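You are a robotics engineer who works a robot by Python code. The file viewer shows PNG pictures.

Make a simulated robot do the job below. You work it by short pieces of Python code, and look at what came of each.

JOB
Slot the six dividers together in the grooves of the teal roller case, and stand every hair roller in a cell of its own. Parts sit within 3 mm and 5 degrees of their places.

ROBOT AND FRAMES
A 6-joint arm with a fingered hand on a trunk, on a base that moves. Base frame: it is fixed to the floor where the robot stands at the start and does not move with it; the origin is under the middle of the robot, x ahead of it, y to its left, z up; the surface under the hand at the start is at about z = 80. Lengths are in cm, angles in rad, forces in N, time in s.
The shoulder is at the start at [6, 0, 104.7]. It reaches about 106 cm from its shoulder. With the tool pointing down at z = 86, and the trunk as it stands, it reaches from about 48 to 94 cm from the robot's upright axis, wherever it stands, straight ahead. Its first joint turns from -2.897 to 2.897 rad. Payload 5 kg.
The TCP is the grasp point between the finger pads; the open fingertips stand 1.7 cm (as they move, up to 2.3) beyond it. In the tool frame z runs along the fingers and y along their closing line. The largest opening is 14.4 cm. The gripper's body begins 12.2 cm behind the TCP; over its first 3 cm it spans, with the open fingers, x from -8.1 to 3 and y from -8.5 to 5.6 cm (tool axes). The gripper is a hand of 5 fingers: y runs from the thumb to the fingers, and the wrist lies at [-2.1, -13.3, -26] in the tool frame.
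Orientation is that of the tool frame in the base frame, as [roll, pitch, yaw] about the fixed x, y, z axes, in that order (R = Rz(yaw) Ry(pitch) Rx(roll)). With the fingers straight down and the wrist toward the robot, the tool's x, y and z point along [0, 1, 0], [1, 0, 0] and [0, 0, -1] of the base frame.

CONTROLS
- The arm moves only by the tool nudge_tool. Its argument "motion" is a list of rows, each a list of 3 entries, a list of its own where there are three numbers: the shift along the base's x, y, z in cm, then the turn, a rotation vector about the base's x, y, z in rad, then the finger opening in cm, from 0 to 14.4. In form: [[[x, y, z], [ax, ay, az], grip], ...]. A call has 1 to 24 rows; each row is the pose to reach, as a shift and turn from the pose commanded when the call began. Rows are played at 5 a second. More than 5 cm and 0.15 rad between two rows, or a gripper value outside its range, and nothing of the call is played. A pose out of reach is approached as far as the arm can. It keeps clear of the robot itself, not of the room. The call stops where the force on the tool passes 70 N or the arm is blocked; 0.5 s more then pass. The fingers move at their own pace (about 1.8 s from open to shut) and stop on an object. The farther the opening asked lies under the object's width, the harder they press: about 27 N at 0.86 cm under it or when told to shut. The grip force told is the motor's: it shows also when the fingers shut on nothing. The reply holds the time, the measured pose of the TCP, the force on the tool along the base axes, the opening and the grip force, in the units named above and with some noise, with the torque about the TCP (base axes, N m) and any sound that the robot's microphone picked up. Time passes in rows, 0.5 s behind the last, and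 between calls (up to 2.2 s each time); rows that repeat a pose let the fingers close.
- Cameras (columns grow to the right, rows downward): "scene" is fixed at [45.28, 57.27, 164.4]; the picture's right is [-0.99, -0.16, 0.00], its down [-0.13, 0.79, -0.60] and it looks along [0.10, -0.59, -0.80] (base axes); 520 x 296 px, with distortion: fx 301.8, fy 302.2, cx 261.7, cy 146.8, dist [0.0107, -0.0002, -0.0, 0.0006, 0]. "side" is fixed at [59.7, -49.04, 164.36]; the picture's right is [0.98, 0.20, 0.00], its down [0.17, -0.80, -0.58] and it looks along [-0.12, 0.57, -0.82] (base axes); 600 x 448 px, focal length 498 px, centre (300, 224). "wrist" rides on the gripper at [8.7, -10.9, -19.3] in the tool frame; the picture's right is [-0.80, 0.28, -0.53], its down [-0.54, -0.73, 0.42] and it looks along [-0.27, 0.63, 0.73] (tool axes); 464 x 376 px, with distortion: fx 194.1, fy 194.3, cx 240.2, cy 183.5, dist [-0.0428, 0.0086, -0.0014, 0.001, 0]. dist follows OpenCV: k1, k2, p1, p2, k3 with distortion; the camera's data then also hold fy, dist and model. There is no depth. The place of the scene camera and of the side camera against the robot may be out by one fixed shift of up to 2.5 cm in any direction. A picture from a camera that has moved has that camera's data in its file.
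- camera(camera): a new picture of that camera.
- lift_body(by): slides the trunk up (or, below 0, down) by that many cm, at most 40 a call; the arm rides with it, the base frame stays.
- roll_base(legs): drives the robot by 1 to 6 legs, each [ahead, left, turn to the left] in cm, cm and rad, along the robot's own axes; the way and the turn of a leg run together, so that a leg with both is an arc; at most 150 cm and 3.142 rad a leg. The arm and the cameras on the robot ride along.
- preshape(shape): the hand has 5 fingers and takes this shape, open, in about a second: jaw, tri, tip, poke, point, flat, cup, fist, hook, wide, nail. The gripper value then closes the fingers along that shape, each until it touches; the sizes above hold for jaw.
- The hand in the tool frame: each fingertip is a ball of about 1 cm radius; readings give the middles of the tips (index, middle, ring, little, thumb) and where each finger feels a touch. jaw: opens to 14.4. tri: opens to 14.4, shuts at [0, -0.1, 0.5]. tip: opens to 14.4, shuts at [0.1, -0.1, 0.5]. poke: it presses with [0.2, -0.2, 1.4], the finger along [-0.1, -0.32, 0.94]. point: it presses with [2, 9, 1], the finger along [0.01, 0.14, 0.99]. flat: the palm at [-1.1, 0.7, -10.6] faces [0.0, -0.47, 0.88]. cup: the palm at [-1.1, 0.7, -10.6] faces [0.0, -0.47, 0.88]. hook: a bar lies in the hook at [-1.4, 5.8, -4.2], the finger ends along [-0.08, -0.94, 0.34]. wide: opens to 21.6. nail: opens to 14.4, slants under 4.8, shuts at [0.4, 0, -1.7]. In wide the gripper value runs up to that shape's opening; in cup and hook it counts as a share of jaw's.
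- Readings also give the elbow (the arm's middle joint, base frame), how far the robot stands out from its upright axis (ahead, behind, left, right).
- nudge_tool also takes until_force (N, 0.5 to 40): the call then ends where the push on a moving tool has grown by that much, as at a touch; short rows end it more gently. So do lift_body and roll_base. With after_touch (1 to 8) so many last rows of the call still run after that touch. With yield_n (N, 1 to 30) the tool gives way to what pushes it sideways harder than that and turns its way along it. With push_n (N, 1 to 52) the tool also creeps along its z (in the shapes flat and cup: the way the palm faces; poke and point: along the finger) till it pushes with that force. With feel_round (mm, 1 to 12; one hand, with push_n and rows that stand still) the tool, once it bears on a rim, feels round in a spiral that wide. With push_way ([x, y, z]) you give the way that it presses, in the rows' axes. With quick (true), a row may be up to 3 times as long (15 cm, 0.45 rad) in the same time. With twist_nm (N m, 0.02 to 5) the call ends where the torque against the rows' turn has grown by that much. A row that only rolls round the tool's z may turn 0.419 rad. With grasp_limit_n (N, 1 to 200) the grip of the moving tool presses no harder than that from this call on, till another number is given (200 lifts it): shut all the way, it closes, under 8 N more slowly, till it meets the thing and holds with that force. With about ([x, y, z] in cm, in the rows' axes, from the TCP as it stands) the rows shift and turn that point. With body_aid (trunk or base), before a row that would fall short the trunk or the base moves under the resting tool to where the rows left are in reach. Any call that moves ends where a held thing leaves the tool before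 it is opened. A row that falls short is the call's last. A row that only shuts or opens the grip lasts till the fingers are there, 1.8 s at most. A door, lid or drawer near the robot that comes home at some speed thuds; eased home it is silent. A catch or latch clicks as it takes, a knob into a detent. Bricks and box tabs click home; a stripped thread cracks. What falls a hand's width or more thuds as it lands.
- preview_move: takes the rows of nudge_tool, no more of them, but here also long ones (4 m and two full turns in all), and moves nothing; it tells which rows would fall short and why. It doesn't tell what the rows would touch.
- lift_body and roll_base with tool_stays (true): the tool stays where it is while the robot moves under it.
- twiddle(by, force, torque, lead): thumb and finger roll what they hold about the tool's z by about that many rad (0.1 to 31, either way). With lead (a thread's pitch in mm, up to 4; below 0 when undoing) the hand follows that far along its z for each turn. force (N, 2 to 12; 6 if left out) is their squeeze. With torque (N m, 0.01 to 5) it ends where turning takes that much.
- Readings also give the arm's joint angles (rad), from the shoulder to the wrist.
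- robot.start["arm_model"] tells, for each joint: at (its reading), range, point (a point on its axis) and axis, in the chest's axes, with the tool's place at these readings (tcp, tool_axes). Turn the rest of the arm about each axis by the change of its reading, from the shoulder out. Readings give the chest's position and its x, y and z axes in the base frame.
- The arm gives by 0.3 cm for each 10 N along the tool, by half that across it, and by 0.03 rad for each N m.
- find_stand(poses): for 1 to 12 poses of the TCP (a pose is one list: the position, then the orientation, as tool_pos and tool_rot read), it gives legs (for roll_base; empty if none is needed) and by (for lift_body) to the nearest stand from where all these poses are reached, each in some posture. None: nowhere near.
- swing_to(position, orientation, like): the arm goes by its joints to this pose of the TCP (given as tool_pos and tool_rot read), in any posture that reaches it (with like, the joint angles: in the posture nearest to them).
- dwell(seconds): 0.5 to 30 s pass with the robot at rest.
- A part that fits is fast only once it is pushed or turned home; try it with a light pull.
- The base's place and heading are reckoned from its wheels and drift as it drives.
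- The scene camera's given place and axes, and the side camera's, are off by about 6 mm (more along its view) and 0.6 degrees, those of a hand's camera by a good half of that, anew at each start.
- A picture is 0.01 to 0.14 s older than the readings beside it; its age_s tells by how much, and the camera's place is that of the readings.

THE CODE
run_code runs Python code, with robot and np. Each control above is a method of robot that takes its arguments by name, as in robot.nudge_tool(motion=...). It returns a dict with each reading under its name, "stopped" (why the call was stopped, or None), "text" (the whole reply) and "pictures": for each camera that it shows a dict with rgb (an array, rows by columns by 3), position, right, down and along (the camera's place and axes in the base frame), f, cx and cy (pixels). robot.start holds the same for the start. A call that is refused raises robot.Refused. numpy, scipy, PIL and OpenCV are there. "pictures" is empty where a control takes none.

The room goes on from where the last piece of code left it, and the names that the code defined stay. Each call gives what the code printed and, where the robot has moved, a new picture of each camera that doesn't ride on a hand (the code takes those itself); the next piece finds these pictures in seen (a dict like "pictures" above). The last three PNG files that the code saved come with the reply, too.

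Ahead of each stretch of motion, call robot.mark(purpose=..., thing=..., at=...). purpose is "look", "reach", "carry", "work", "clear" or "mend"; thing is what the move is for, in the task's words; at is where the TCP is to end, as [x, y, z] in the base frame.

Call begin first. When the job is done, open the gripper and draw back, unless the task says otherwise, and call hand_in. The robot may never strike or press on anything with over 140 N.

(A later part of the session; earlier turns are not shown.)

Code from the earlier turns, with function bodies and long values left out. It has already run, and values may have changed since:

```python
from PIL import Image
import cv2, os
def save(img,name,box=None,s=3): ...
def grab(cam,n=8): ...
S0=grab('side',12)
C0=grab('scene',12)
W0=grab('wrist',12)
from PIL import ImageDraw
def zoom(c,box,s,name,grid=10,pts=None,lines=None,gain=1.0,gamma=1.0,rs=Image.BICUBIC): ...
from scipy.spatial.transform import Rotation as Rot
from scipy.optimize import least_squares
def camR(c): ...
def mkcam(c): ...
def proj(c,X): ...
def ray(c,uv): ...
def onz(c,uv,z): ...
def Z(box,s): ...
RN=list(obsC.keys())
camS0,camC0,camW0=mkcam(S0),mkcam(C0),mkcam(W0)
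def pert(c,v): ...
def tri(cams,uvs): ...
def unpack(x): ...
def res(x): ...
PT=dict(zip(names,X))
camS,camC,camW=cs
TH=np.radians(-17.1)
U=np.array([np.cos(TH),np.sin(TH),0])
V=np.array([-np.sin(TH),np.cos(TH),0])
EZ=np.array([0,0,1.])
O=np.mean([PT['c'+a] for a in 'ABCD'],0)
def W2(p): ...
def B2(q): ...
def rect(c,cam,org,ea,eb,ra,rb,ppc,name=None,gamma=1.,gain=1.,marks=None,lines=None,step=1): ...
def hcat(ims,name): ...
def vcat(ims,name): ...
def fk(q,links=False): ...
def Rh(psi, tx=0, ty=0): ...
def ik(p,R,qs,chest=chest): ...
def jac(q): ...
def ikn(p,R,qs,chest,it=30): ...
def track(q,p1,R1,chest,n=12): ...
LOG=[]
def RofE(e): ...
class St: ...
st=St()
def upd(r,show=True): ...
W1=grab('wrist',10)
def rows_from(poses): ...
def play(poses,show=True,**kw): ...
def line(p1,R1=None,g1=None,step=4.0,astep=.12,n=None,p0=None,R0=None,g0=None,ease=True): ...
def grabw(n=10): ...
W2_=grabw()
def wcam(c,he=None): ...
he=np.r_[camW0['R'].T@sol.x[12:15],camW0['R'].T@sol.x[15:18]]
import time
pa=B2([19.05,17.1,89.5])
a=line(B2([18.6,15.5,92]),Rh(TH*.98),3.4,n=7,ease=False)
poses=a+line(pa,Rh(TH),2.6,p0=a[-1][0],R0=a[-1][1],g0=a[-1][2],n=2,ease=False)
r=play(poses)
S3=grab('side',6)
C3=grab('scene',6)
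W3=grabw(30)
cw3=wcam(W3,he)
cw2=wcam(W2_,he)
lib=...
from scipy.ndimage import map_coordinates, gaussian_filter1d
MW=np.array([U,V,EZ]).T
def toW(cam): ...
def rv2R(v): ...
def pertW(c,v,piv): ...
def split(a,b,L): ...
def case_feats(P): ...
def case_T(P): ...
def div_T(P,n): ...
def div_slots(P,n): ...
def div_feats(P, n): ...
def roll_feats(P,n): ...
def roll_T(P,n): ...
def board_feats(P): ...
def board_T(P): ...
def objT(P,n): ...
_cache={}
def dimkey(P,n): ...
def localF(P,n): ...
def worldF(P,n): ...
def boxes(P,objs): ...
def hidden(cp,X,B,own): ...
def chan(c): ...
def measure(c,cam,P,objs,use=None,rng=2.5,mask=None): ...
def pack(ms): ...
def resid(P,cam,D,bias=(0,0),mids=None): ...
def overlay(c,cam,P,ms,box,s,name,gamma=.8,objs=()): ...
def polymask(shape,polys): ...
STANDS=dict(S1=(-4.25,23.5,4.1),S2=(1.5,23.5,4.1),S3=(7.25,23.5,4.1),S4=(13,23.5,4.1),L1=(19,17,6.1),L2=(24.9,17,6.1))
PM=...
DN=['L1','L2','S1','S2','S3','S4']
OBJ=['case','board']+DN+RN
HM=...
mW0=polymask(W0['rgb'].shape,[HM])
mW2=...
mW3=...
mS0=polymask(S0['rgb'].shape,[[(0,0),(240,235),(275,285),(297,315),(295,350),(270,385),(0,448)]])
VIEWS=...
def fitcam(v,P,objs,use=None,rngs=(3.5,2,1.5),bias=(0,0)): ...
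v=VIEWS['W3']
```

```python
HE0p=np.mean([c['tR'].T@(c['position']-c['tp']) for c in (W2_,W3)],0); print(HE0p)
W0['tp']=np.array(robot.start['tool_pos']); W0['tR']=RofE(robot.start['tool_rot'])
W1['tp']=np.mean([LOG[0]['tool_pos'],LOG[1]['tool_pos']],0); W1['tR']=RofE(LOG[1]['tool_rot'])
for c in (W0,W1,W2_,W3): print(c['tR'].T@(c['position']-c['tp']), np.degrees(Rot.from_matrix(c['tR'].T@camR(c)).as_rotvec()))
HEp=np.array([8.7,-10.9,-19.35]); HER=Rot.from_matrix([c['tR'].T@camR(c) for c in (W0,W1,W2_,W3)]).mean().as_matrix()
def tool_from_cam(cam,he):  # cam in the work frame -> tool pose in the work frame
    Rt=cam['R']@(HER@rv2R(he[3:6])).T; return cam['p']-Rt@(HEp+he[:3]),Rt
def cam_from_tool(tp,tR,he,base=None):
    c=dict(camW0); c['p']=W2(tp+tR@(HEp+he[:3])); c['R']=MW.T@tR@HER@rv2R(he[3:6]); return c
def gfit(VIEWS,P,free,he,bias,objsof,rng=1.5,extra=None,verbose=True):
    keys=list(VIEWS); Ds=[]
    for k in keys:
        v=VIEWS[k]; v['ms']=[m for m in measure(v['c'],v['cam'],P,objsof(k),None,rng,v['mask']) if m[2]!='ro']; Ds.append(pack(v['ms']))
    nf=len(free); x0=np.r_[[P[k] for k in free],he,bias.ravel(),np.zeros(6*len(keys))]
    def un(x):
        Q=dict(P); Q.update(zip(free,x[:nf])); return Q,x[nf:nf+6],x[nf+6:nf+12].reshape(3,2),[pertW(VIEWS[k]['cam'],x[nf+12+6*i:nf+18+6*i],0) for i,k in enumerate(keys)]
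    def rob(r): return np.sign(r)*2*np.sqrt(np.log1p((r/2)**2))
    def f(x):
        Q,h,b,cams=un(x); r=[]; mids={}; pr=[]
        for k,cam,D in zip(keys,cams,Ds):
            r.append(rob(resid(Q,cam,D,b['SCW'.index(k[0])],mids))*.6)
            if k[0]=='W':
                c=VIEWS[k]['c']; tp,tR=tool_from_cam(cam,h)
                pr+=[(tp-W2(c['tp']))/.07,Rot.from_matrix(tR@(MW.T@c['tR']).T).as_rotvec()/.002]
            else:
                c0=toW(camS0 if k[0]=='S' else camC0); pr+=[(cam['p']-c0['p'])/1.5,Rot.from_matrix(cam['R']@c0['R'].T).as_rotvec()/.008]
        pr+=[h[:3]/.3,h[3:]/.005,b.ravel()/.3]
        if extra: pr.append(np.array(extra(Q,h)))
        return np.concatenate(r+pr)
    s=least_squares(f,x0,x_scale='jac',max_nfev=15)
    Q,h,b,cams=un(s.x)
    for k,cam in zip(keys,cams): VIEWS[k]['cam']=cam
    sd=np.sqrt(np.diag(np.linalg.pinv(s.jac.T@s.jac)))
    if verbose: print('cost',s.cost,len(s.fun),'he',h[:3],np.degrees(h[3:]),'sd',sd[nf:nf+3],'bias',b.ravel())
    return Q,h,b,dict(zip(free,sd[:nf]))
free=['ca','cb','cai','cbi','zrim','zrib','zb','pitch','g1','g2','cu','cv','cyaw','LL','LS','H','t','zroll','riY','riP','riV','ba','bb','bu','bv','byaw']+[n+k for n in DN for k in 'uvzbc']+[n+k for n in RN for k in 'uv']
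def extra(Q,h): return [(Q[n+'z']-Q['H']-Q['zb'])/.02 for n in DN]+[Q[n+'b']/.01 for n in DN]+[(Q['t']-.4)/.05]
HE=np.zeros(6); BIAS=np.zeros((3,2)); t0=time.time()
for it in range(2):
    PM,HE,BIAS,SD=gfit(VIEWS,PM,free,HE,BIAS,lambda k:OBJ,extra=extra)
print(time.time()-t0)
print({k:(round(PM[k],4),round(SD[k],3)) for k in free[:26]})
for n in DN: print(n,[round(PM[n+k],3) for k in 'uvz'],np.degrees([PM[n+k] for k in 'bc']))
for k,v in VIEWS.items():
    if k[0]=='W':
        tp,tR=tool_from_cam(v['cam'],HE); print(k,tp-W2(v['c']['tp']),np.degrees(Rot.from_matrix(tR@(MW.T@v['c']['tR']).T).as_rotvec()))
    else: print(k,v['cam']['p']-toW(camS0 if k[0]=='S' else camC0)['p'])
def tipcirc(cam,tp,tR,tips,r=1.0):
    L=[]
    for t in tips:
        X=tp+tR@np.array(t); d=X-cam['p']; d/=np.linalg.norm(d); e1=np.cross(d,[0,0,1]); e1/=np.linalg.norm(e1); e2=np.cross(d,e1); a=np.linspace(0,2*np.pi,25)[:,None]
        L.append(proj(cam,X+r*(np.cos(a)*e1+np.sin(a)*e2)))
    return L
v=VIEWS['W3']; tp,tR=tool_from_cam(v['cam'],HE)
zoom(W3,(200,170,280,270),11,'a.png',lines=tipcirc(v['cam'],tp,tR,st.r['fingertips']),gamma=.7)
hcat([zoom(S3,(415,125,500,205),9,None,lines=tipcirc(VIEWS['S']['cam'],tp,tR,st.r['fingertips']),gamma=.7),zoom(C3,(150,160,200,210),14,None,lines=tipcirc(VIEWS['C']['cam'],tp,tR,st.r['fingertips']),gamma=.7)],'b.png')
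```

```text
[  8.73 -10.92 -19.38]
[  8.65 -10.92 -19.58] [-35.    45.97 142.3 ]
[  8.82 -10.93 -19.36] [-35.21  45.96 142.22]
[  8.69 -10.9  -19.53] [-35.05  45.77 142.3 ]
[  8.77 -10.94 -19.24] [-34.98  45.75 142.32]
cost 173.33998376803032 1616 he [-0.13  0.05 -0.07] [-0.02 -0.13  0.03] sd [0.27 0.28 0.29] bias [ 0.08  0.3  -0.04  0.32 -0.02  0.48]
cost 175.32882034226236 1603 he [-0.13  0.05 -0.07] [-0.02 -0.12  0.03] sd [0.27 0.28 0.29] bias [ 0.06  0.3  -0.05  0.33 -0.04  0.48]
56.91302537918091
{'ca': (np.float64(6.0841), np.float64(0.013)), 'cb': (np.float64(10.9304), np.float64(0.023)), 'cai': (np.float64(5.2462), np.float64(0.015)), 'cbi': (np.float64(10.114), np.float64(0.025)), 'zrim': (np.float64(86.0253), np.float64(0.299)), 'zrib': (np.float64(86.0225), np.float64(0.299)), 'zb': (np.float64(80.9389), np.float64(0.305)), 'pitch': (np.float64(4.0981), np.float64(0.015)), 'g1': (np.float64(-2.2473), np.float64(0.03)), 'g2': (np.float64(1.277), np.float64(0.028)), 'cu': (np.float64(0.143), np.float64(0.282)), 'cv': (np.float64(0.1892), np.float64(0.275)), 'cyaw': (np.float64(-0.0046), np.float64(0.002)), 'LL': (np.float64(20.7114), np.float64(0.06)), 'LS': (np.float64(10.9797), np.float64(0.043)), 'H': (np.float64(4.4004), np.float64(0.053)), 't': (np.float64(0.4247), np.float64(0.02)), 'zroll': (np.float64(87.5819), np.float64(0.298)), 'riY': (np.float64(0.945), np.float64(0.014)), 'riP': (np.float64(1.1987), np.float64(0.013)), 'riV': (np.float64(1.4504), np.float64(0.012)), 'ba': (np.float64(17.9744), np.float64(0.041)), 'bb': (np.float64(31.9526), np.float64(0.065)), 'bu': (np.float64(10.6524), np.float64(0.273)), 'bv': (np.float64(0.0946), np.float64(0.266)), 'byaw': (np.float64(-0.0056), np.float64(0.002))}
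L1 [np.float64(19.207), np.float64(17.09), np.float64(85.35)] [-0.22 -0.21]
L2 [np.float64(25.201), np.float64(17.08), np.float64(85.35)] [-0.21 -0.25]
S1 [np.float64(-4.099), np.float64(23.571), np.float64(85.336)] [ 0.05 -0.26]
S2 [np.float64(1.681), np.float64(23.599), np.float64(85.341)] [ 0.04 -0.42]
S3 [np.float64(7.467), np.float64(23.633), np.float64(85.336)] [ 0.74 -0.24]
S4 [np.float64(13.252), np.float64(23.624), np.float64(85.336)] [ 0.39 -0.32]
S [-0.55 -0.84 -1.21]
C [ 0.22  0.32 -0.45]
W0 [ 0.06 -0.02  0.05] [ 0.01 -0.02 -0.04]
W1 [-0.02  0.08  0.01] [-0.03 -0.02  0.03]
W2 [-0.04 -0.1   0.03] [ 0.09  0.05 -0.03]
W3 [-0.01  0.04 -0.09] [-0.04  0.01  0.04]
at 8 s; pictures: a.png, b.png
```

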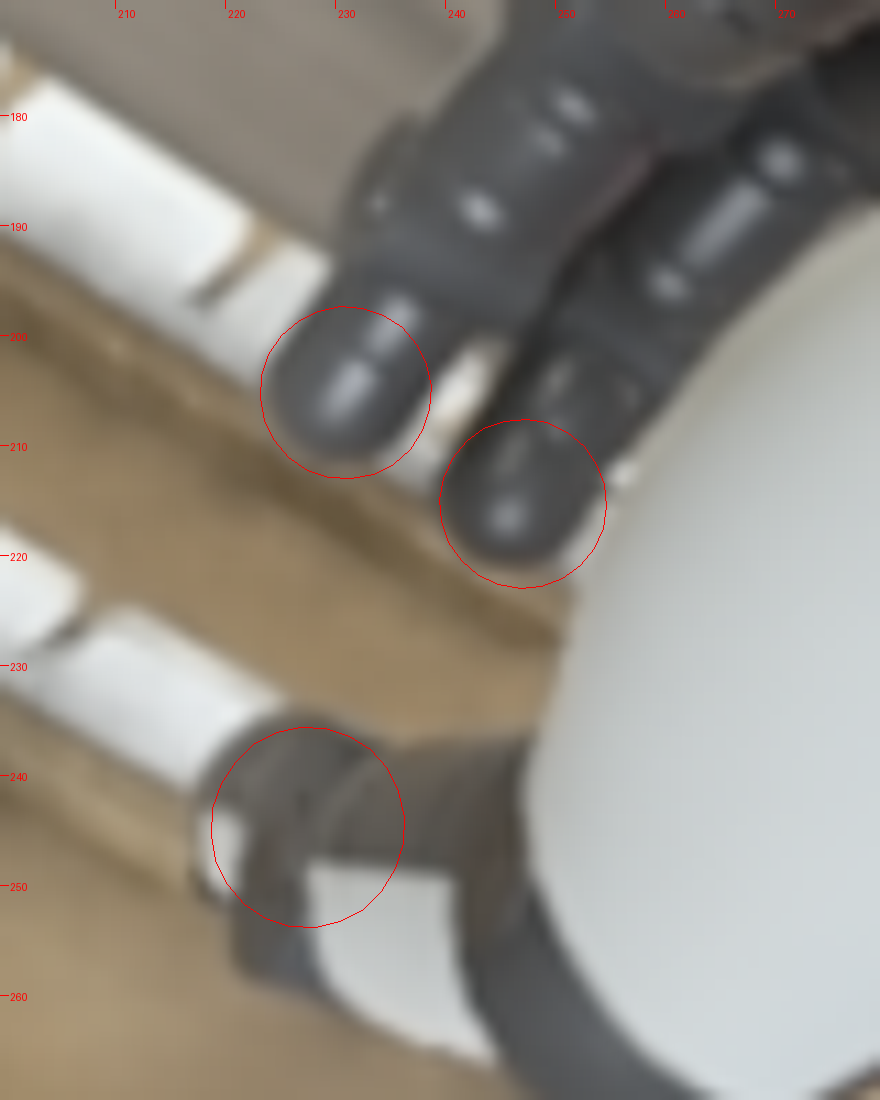

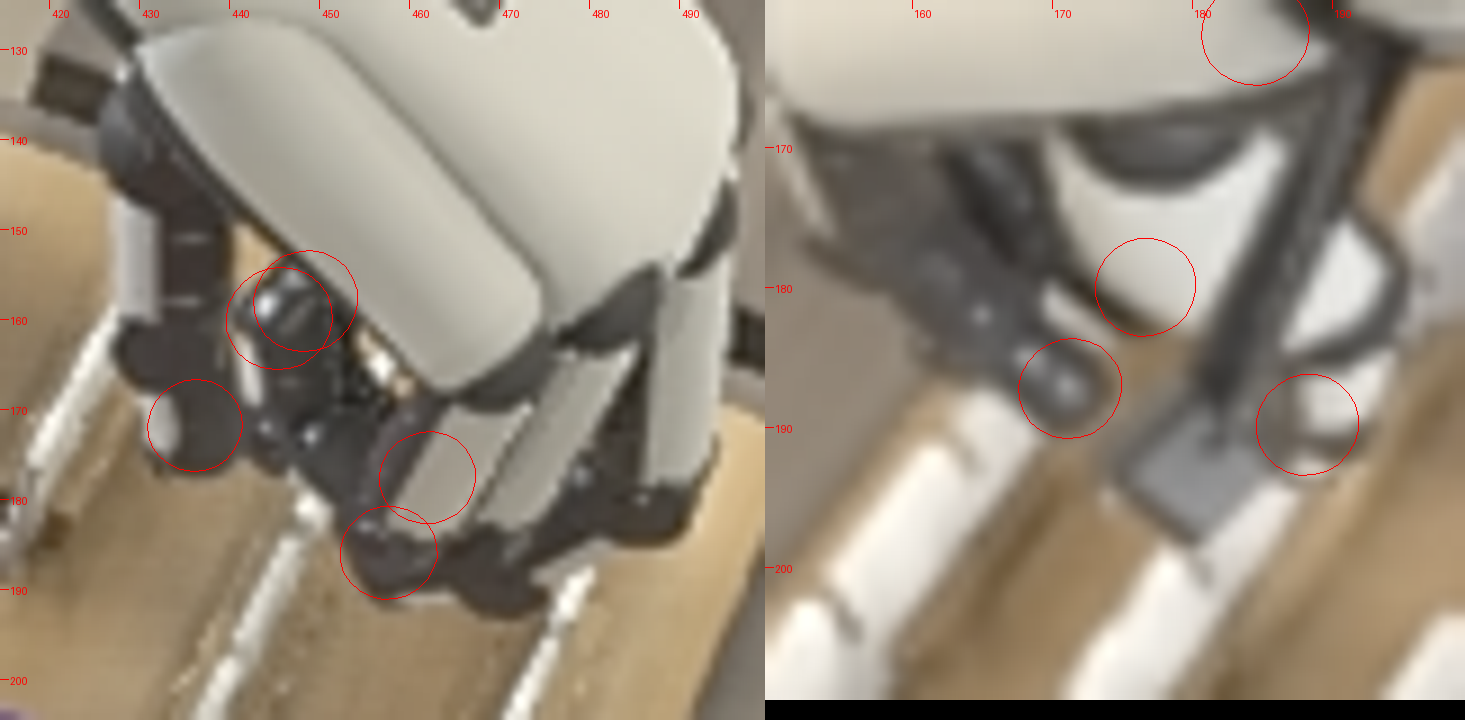

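```python
PM.update(g1=-2.3,g2=1.3,pitch=4.1,t=.4)
free=[k for k in free if k not in('g1','g2','pitch','t')]
TIPOBS=[([1.29,2.33,.6],(230.4,204.5)),([-1.26,2.27,.56],(246.4,214.3)),([.03,-2.6,.4],(227,244.3))]
def tipres(h):
    c=dict(camW0); c['p']=HEp+h[:3]; c['R']=HER@rv2R(h[3:6])
    return list(np.concatenate([(proj(c,np.array(t))-uv)/.6 for t,uv in TIPOBS]))
def extra(Q,h): return [(Q[n+'z']-Q['H']-Q['zb'])/.02 for n in DN]+[Q[n+'b']/.01 for n in DN]+tipres(h)
PM,HE,BIAS,SD=gfit(VIEWS,PM,free,HE,BIAS,lambda k:OBJ,extra=extra)
PM={k:float(v) for k,v in PM.items()}
print({k:round(PM[k],4) for k in free[:22]})
for n in DN: print(n,[round(PM[n+k],3) for k in 'uvz'],np.degrees([PM[n+k] for k in 'bc']))
YAW=PM['cyaw']
pg=B2([PM['L1u']+.06,PM['L1v'],PM['L1z']-.6]); Rg=Rh(TH+YAW)
robot.mark(purpose='reach',thing='long divider',at=pg.round(1).tolist())
r=play(line(pg,Rg,2.0,step=2.0))
r=play([(pg,Rg,0)]); print(r['text'])
W4=grabw(16); S4=grab('side',6); C4=grab('scene',6)
zoom(W4,(120,140,320,310),6,'a.png')
hcat([zoom(S4,(400,125,500,255),7,None),zoom(C4,(135,150,215,235),10,None)],'b.png')
```

```text
cost 177.7888528828586 1608 he [-0.24  0.03 -0.03] [-0.01 -0.12  0.01] sd [0.1  0.12 0.2 ] bias [ 0.12  0.3  -0.    0.33  0.05  0.48]
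{'ca': 6.0843, 'cb': 10.931, 'cai': 5.2465, 'cbi': 10.1146, 'zrim': 85.986, 'zrib': 85.9831, 'zb': 80.9118, 'cu': 0.1395, 'cv': 0.0861, 'cyaw': -0.0042, 'LL': 20.685, 'LS': 10.9673, 'H': 4.3785, 'zroll': 87.5427, 'riY': 0.9452, 'riP': 1.1988, 'riV': 1.4503, 'ba': 17.9728, 'bb': 31.9485, 'bu': 10.6499, 'bv': -0.0108, 'byaw': -0.0051}
L1 [19.196, 16.996, 85.3] [-0.21 -0.19]
L2 [25.189, 16.986, 85.301] [-0.24 -0.23]
S1 [-4.114, 23.466, 85.287] [ 0.05 -0.23]
S2 [1.667, 23.495, 85.292] [ 0.04 -0.39]
S3 [7.452, 23.528, 85.288] [ 0.61 -0.22]
S4 [13.241, 23.525, 85.287] [ 0.45 -0.3 ]
t 9.4 stop None uvz [19.17 17.12 84.6 ] rot err deg [ 0.1   0.31 -0.42] F(uvz) [0.84 0.68 0.2 ] T [ 0.02 -0.02 -0.04] open 2.05 grip 0.0
t 11.1 stop None uvz [19.22 17.11 84.6 ] rot err deg [ 0.12  0.18 -0.54] F(uvz) [ 1.57 -0.67  1.  ] T [-0.01 -0.02 -0.1 ] open 0.0 grip 27.4
time_s: 11.1
tool_pos: [74.86, 18.94, 84.6]
tool_rot: [-3.138, -0.001, 1.263]
ft_force: [1.3, -1.1, 1.0]
mean force: [0.28, 0.0, 0.09]
wrist_torque: [-0.02, -0.02, -0.1]
opening: 0.0
grip_force: 27.4
shape: tri
fingertips: [[1.31, 0.76, 0.58], [-1.23, 0.8, 0.58], [-3.49, -1.0, -8.61], [-5.06, -0.97, -9.5], [0.06, -1.2, 0.24]]
touch: [[1.34, -0.04, 0.64], [-1.22, -0.03, 0.49], -, -, [0.04, -0.35, 0.17]]
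joint angles: [-0.358, 0.476, 0.0, 1.477, -0.805, 0.864, 0.782]
elbow: [24.32, 6.9, 122.6]
joints allow a turn about the tool's z of: [1.222, -2.094]
trunk travel left (down, up): [-33.6, 25.4]
robot x, y, heading: [0.08, -0.04, 0.0]
stands out: [81.2, 31.9, 32.9, 31.9]
chest position: [0.14, 0.11, 92.83]
chest axes: [[1.0, -0.0001, -0.0014], [0.0001, 1.0, -0.0009], [0.0014, 0.0009, 1.0]]
at 11 s; pictures: scene, side, a.png, b.png
```

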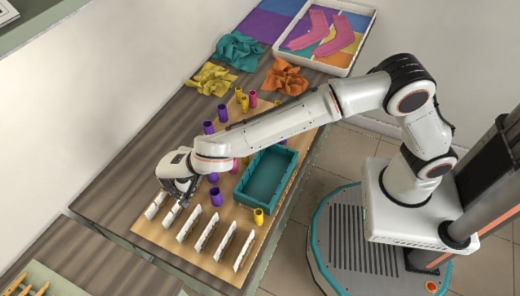

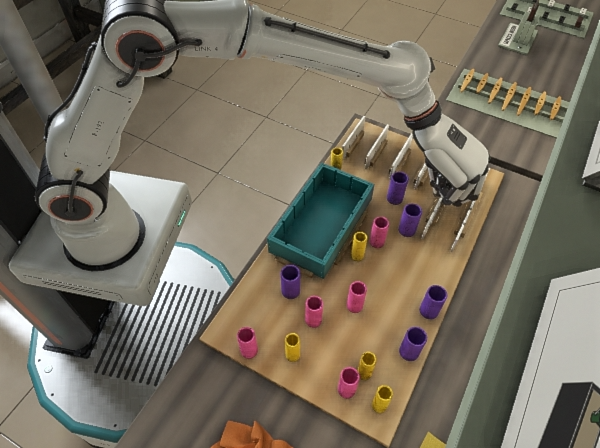

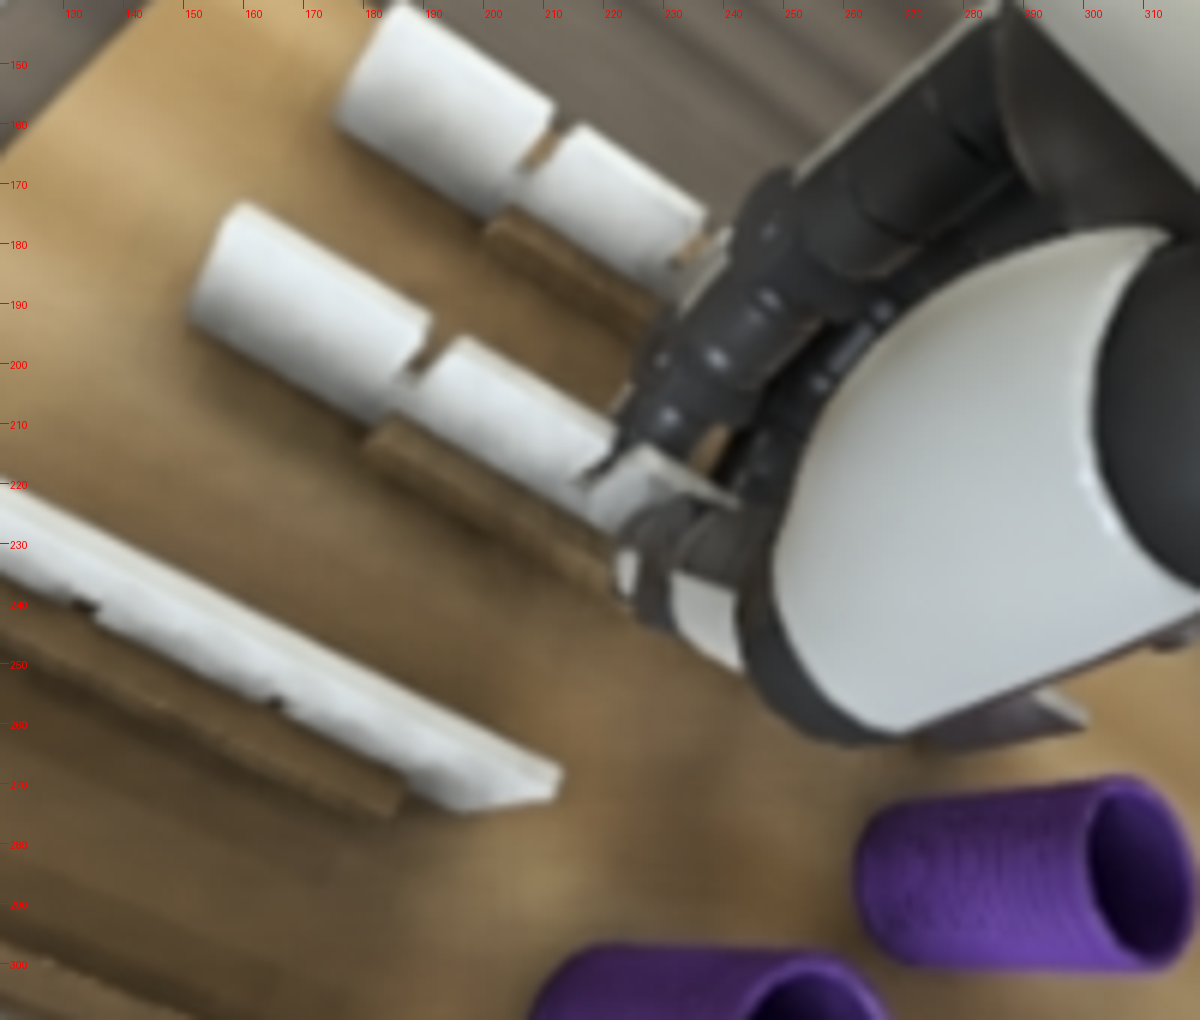

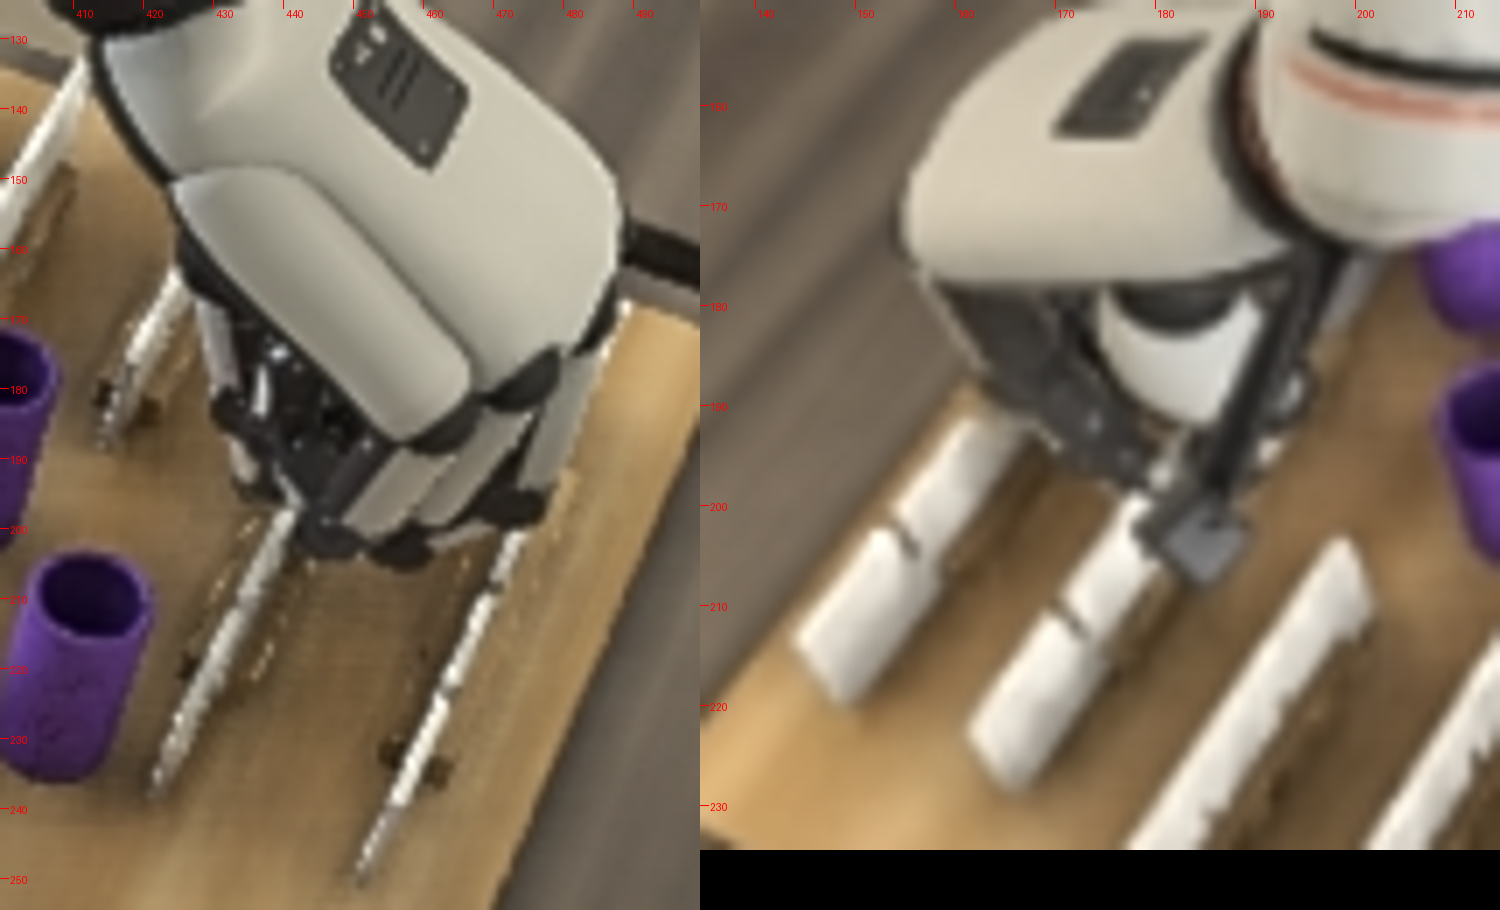

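```python
mWg=polymask(W0['rgb'].shape,[[(290,128),(312,124),(464,190),(464,376),(420,360),(332,242),(300,251),(270,264),(258,266),(240,255),(219,240),(219,212),(226,192),(244,165)]])
def wview(c,mask): return dict(c=c,cam=cam_from_tool(c['tp'],c['tR'],HE),mask=mask)
VIEWS['W4']=wview(W4,mWg); fitcam(VIEWS['W4'],PM,OBJ,use=[o for o in OBJ if o!='L1'],bias=BIAS[2])
tp,tR=tool_from_cam(VIEWS['W4']['cam'],HE); print('tool by vision',tp,np.degrees(Rot.from_matrix(MW@tR@Rh(TH).T).as_rotvec()),'cmd',W2(st.cp))
def rounded(pts,rad):
    pts=[np.asarray(p,float) for p in pts]; out=[pts[0]]
    for i in range(1,len(pts)-1):
        a,b,c=pts[i-1],pts[i],pts[i+1]; ri=rad[i-1] if np.ndim(rad) else rad
        la,lc=np.linalg.norm(a-b),np.linalg.norm(c-b); r1=min(ri,la*(.95 if i==1 else .5)); r2=min(ri*1.6,lc*(.95 if i==len(pts)-2 else .5))
        if i==len(pts)-2 and i>1: r1=min(ri*1.6,la*.5); r2=min(ri,lc*.95)
        p,q=b+(a-b)/la*r1,b+(c-b)/lc*r2
        out+=[(1-t)**2*p+2*t*(1-t)*b+t*t*q for t in np.linspace(0,1,15)]
    out.append(pts[-1]); out=np.array(out); d=[out[0]]
    for a,b in zip(out[:-1],out[1:]):
        n=max(1,int(np.linalg.norm(b-a)/.1)); d+=[a+(b-a)*k/n for k in range(1,n+1)]
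    return np.array(d)
def path(pts,R1=None,g1=None,rad=3,vmax=4.6,amax=.135,v0=1.2,v1=1.0,acc=1.6,rspan=None,gspan=None,g0=None,R0=None):
    # smooth rows through pts (first = where the tool stands); the turn and the opening change over the given spans (cm from start, cm before end)
    D=rounded(pts,rad); ds=np.linalg.norm(np.diff(D,axis=0),axis=1); s=np.r_[0,np.cumsum(ds)]; Ltot=s[-1]
    R0=st.cR if R0 is None else R0; g0=st.g if g0 is None else g0; R1=R0 if R1 is None else R1; g1=g0 if g1 is None else g1
    rv=Rot.from_matrix(R1@R0.T).as_rotvec()
    def frac(span):
        a,b=span if span else (0,0); x=np.clip((s-a)/max(1e-6,Ltot-b-a),0,1); return x-.25*np.sin(2*np.pi*x)/(2*np.pi)
    fr=frac(rspan); fg=frac(gspan)
    v=np.minimum(vmax,np.minimum(np.sqrt(v0**2+2*acc*s),np.sqrt(v1**2+2*acc*(Ltot-s))))[1:]
    dt=np.maximum(ds/v,np.diff(fr)*np.linalg.norm(rv)/amax); T=np.r_[0,np.cumsum(dt)]; n=int(np.ceil(T[-1])); tt=np.linspace(0,T[-1],n+1)[1:]
    return [(np.array([np.interp(t,T,D[:,k]) for k in range(3)]),Rot.from_rotvec(rv*np.interp(t,T,fr)).as_matrix()@R0,g0+(g1-g0)*np.interp(t,T,fg)) for t in tt]
def caseW(u,v,z): return np.array([PM['cu'],PM['cv'],0])+rv2R([0,0,PM['cyaw']])@np.array([u,v,z],float)
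ph=B2(caseW(-2.3+.06,0,90.3))
robot.mark(purpose='carry',thing='long divider',at=B2(caseW(-2.24,0,85.1)).round(1).tolist())
up=lambda p,z:np.array([p[0],p[1],z])
poses=path([st.cp,up(st.cp,94),up(ph,94),ph],rad=[2.5,2.5],v0=.8)
for p in poses: print(W2(p[0]))
r=play(poses); print(r['fingertips'],r['touch'])
W5=grabw(16); S5=grab('side',6); C5=grab('scene',6)
zoom(W5,(110,140,340,330),6,'a.png')
hcat([zoom(S5,(255,150,385,290),6,None),zoom(C5,(215,125,310,235),8,None)],'b.png')
```

```text
tool by vision [19.25 17.02 84.66] [-0.01  0.07 -0.44] cmd [19.26 17.   84.7 ]
[19.26 17.   86.2 ]
[19.26 17.   89.04]
[18.86 16.68 92.96]
[15.75 14.22 94.  ]
[12.44 11.61 94.  ]
[ 9.14  8.99 94.  ]
[ 5.83  6.37 94.  ]
[ 2.52  3.75 94.  ]
[-0.64  1.25 93.74]
[-2.09  0.11 91.81]
[-2.1  0.1 90.3]
t 13.7 stop None uvz [-2.1   0.22 90.44] rot err deg [ 0.14  0.05 -0.48] F(uvz) [ 0.85 -0.37 -0.5 ] T [-0.   -0.03  0.  ] open 0.0 grip 26.9
[[1.31, 0.76, 0.58], [-1.23, 0.8, 0.58], [-3.45, -0.58, -9.37], [-5.34, -0.79, -10.03], [0.06, -1.2, 0.24]] [[1.32, 0.08, 0.5], [-1.23, 0.14, 0.47], None, None, [0.03, -0.39, 0.42]]
at 14 s; pictures: scene, side, a.png, b.png
```

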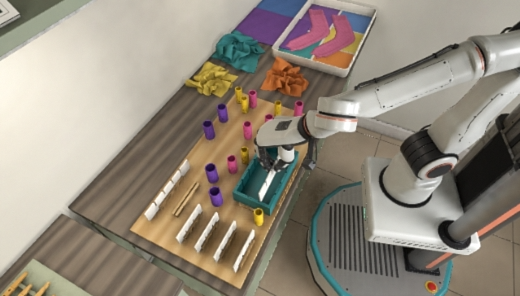

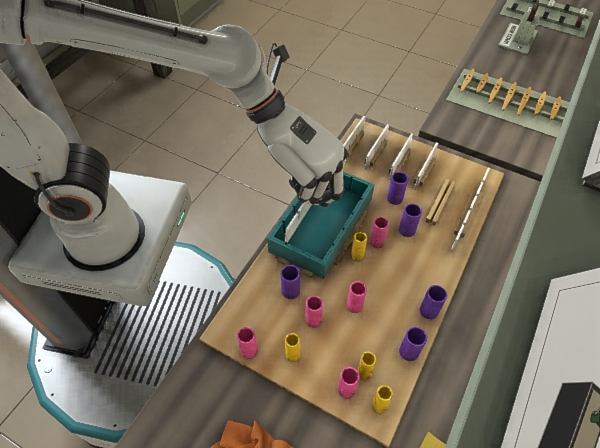

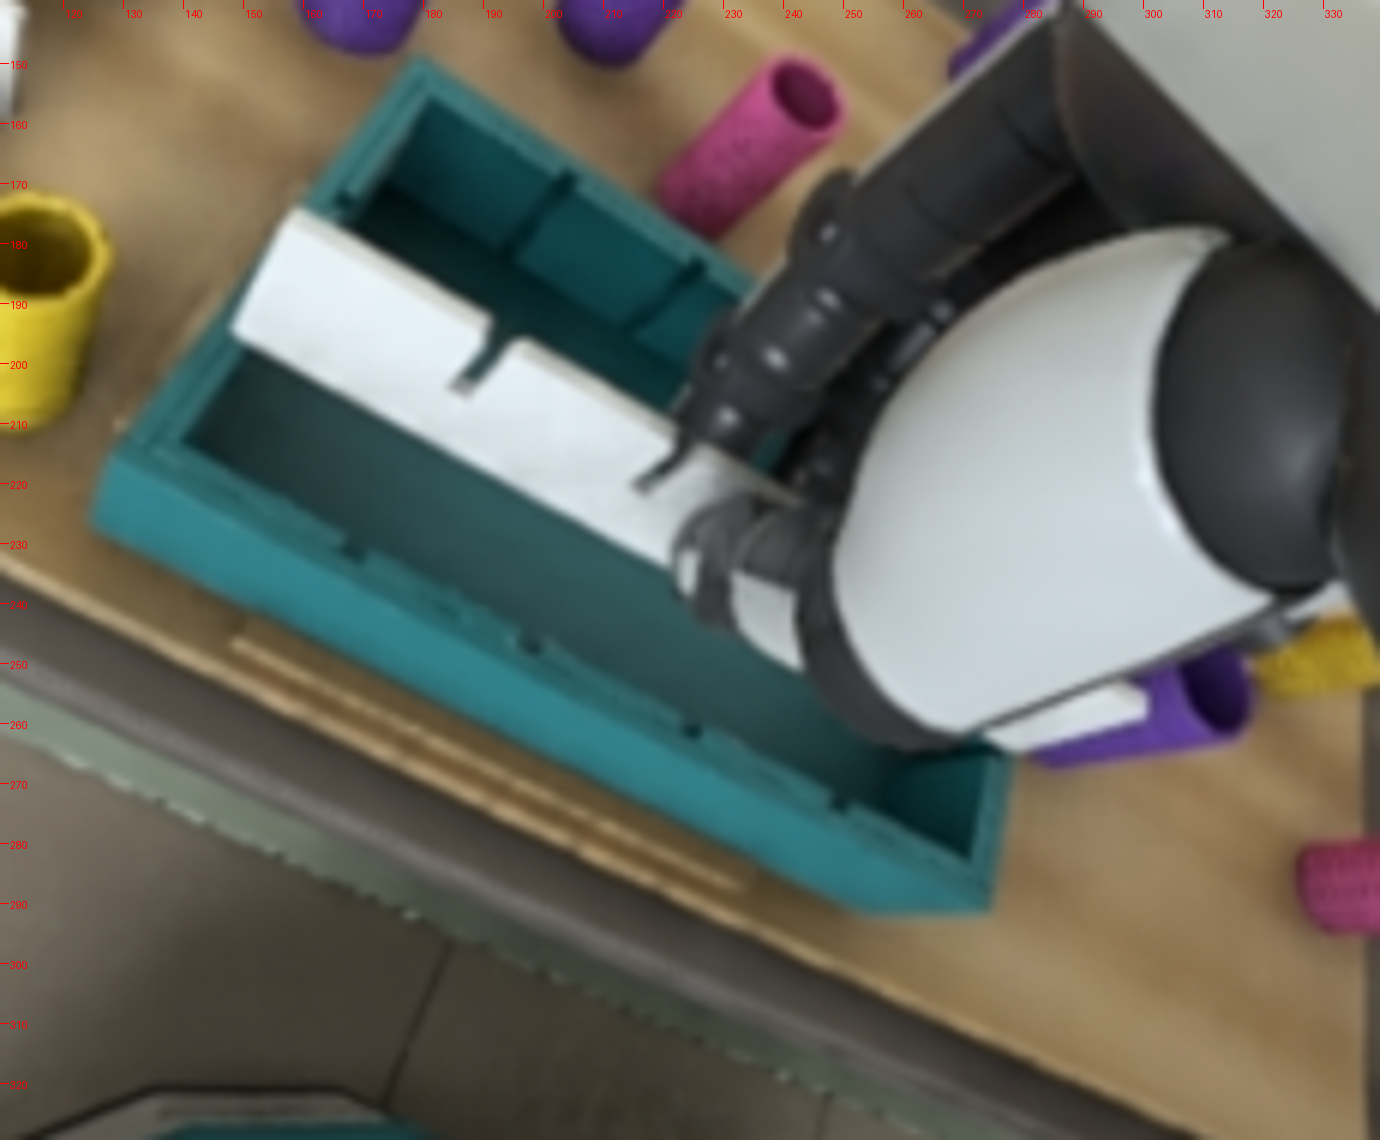

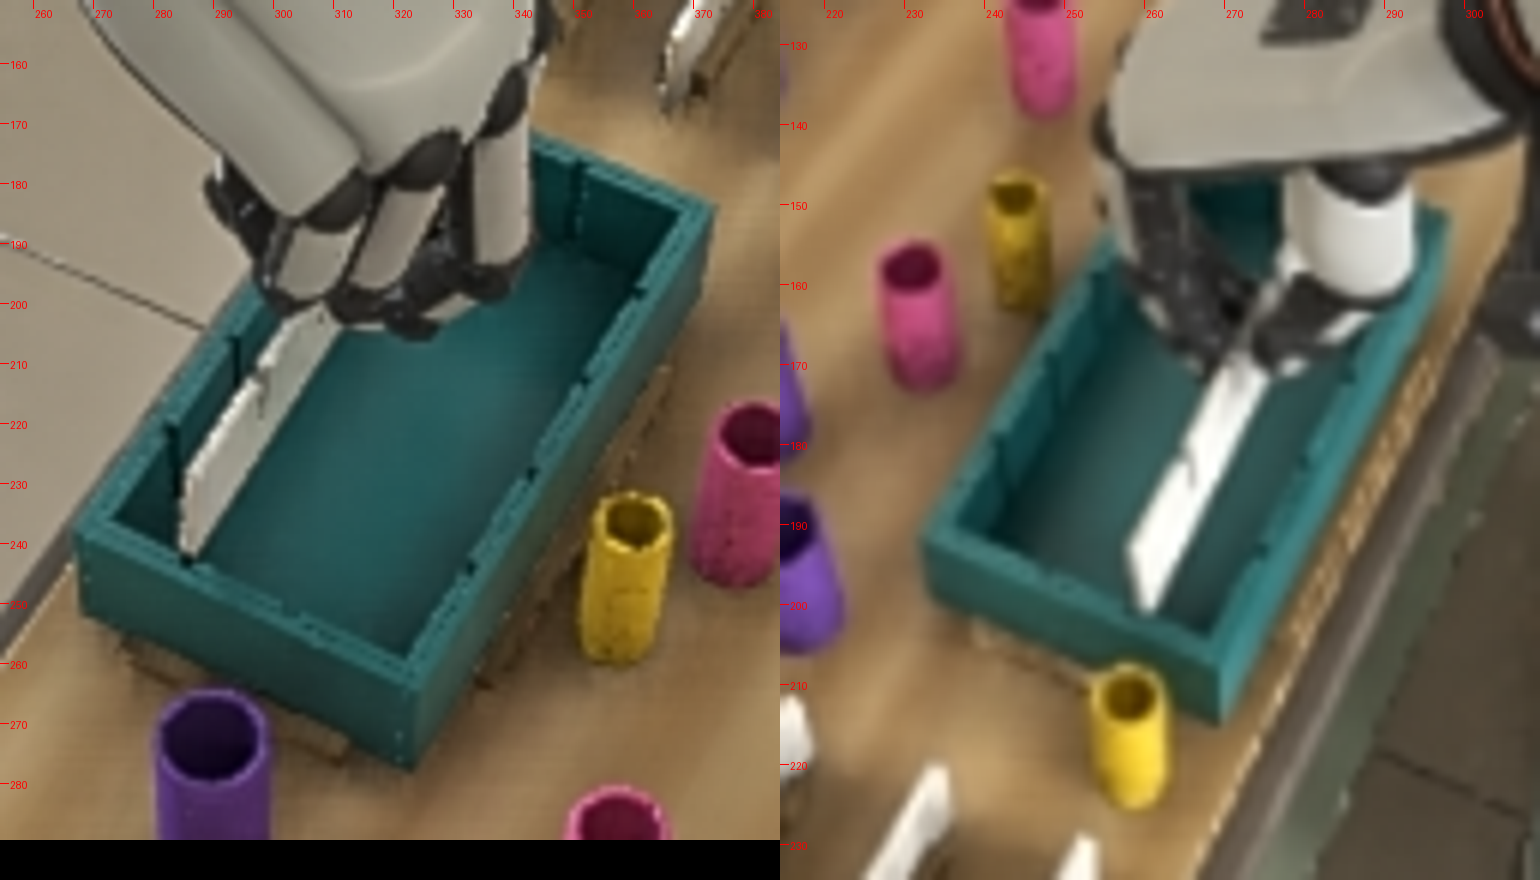

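```python
def handspheres(tp,tR,tips,q=None,chest=None):
    S=[]
    def cap(a,b,r1,r2,n=6):
        for t in np.linspace(0,1,n): S.append((np.array(a)*(1-t)+np.array(b)*t,r1*(1-t)+r2*t))
    cap((-2,-13.3,-26),(-2,-6,-19),4.8,4.8); cap((-.3,-6,-19),(.5,3,-11.5),3.6,2.6); cap((-4,-6,-19),(-5.5,1,-11.5),3.6,2.6); cap((-2,-6,-19),(-2.5,2.5,-12),4,2.8)
    for i in range(4):
        t=np.array(tips[i]); x=[1.3,-1.2,-3.8,-6.3][i]
        if t[2]>-3: cap((x,4,-10.5),(x,4+t[1]*.55,-4.8),1.6,1.5); cap((x,4+t[1]*.55,-4.8),t,1.5,1.0)
        else: cap((x,3,-10.5),(x,3.3-i*.3,-5),1.6,1.5); cap((x,3.3-i*.3,-5),(x,0,-5),1.5,1.3); cap((x,0,-5),t,1.3,1.0)
    t=np.array(tips[4]); cap((.5,-5,-14),(0,-3.5+t[1]*.5,-7),2.8,2.0); cap((0,-3.5+t[1]*.5,-7),t,1.7,1.25)
    cap((8.9,-11.3,-20),(0,-13,-26),2.2,1.2)
    out=[(tp+tR@c,r) for c,r in S]
    if q is not None:
        P=fk(q,True)[2]+chest; P=W2(P); ch=[P[1],P[2],P[3],P[4],P[5]]
        for a,b in zip(ch[:-1],ch[1:]):
            for t in np.linspace(0,1,10): out.append((a*(1-t)+b*t,6.5))
    return out
def handmask(c,cam,tp,tR,tips,q=None,chest=None,pad=1.5):
    m=np.zeros(c['rgb'].shape[:2],np.uint8)
    for X,r in handspheres(tp,tR,tips,q,chest):
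        z=(X-cam['p'])@cam['R'][:,2]; uv=proj(cam,X); cv2.circle(m,(int(round(uv[0])),int(round(uv[1]))),int(round(cam['fx']*r/z+pad)),1,-1)
    return m.astype(bool)
def setdiv(P,n,t,R):
    P[n+'u'],P[n+'v'],P[n+'z']=t
    z=R[:,2]; ax=np.cross([0,0,1],z); s=np.linalg.norm(ax); rv=ax/max(s,1e-12)*np.arcsin(min(1,s))
    P[n+'a'],P[n+'b']=rv[:2]; Rz=rv2R(rv).T@R; P[n+'c']=np.arctan2(Rz[1,0],Rz[0,0])
def inhand(P,n,tp,tR):
    t,R=div_T(P,n); return tR.T@(t-tp),tR.T@R
def look(nw=16,ns=6):
    return dict(W=grabw(nw),S=grab('side',ns),C=grab('scene',ns),tips=st.r['fingertips'],q=st.q.copy(),chest=st.chest.copy())
def fitheld(Lk,n,IH,wmask,objs,rngs=(4,2.5,1.5,1.2),show=True,cams='WSC'):
    P=dict(PM); vw=wview(Lk['W'],wmask); tp,tR=tool_from_cam(vw['cam'],HE); setdiv(P,n,tp+tR@IH[0],tR@IH[1])
    fitcam(vw,P,objs,use=[o for o in objs if o!=n],bias=BIAS[2],rngs=(3,1.5,1.2))
    tp,tR=tool_from_cam(vw['cam'],HE); setdiv(P,n,tp+tR@IH[0],tR@IH[1])
    vs={'W':vw}
    for k in 'SC':
        if k in cams: vs[k]=dict(c=Lk[k],cam=VIEWS[k]['cam'],mask=handmask(Lk[k],VIEWS[k]['cam'],tp,tR,Lk['tips'],Lk['q'],Lk['chest']))
    ks=[n+k for k in 'uvzabc']; x00=np.array([P[k] for k in ks]); c0=vw['cam']; dc=np.zeros(6)
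    for rng in rngs:
        Ds={}
        for k,v in vs.items():
            v['ms']=[m for m in measure(v['c'],v['cam'],P,objs,None if k=='W' else [n],rng*(1 if k=='W' else .6 if rng>2 else 1),v['mask']) if m[2]!='ro']; Ds[k]=pack(v['ms'])
        def f(x):
            Q=dict(P); Q.update(zip(ks,x[:6])); r=[]; mids={}
            for k,v in vs.items(): r.append(resid(Q,pertW(c0,x[6:],0) if k=='W' else v['cam'],Ds[k],BIAS['SCW'.index(k)],mids))
            return np.concatenate(r+[(x[:3]-x00[:3])/.3,(x[3:6]-x00[3:])/.1,x[6:9]/.2,x[9:]/.01])
        s=least_squares(f,np.r_[[P[k] for k in ks],dc],loss='cauchy',f_scale=2 if rng<3 else 6,x_scale='jac'); P.update(zip(ks,map(float,s.x[:6]))); dc=s.x[6:]; vw['cam']=pertW(c0,dc,0)
    sd=np.sqrt(np.diag(np.linalg.pinv(s.jac.T@s.jac))); tp,tR=tool_from_cam(vw['cam'],HE)
    if show:
        print('tool by vision',tp,np.degrees(Rot.from_matrix(tR@(MW.T@st.cR).T).as_rotvec()),'cmd',W2(st.cp),'n',{k:sum(m[0]==n for m in v['ms']) for k,v in vs.items()},'rms',round(np.median(np.abs(s.fun))*1.48,2))
        report(P,n); print('sd',sd[:3].round(3),np.degrees(sd[3:6]))
    return P,vs,tp,tR
def report(P,n):
    t,R=div_T(P,n); ct,cR=case_T(P); L=P['LL' if n[0]=='L' else 'LS']/2
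    for nm,y,z in(('bot+',L,-P['H']),('bot-',-L,-P['H']),('top+',L,0),('top-',-L,0)): print('  ',nm,np.round(cR.T@(t+R@[0,y,z]-ct),3).tolist())
    print('   lean (about u,v) deg',np.degrees([P[n+'a'],P[n+'b']]),'yaw rel',np.degrees(P[n+'c']-P['cyaw']).round(2))
def showfit(P,vs,n,name='a.png',name2='b.png'):
    t=div_T(P,n)[0]; ims=[]
    for k,v in vs.items():
        c=proj(v['cam'],t-[0,0,2]).astype(int)
        if k=='W': overlay(v['c'],v['cam'],P,v['ms'],(c[0]-115,c[1]-90,c[0]+105,c[1]+80),6,name)
        else:
            h=55 if k=='S' else 40; im=overlay(v['c'],v['cam'],P,v['ms'],(c[0]-h,c[1]-h,c[0]+h,c[1]+h),380/h,None); ims.append(im)
    if ims: hcat(ims,name2)
tp4,tR4=tool_from_cam(VIEWS['W4']['cam'],HE); IH=inhand(PM,'L1',tp4,tR4); print(IH[0])
Lk=dict(W=W5,S=S5,C=C5,tips=st.r['fingertips'],q=st.q,chest=st.chest)
P5,vs,tp,tR=fitheld(Lk,'L1',IH,mWg,OBJ)
showfit(P5,vs,'L1')
mm=[Image.fromarray((vs[k]['c']['rgb']*np.where(vs[k]['mask'][...,None],[1,.6,.6],[1,1,1])).astype(np.uint8)) for k in 'SC']; hcat([m.resize((m.width*3//2,m.height*3//2)) for m in mm],'c.png')
```

```text
[-0.03 -0.05 -0.64]
tool by vision [-2.14  0.23 90.36] [ 0.09  0.1  -0.2 ] cmd [-2.1  0.1 90.3] n {'W': 16, 'S': 9, 'C': 11} rms 0.8
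   bot+ [-2.905, 10.492, 86.882]
   bot- [-2.338, -10.183, 86.551]
   top+ [-2.566, 10.432, 91.247]
   top- [-1.999, -10.243, 90.916]
   lean (about u,v) deg [0.81 4.44] yaw rel 1.61
sd [0.01 0.01 0.03] [0.21 0.21 0.09]
at 14 s; pictures: a.png, b.png, c.png
```

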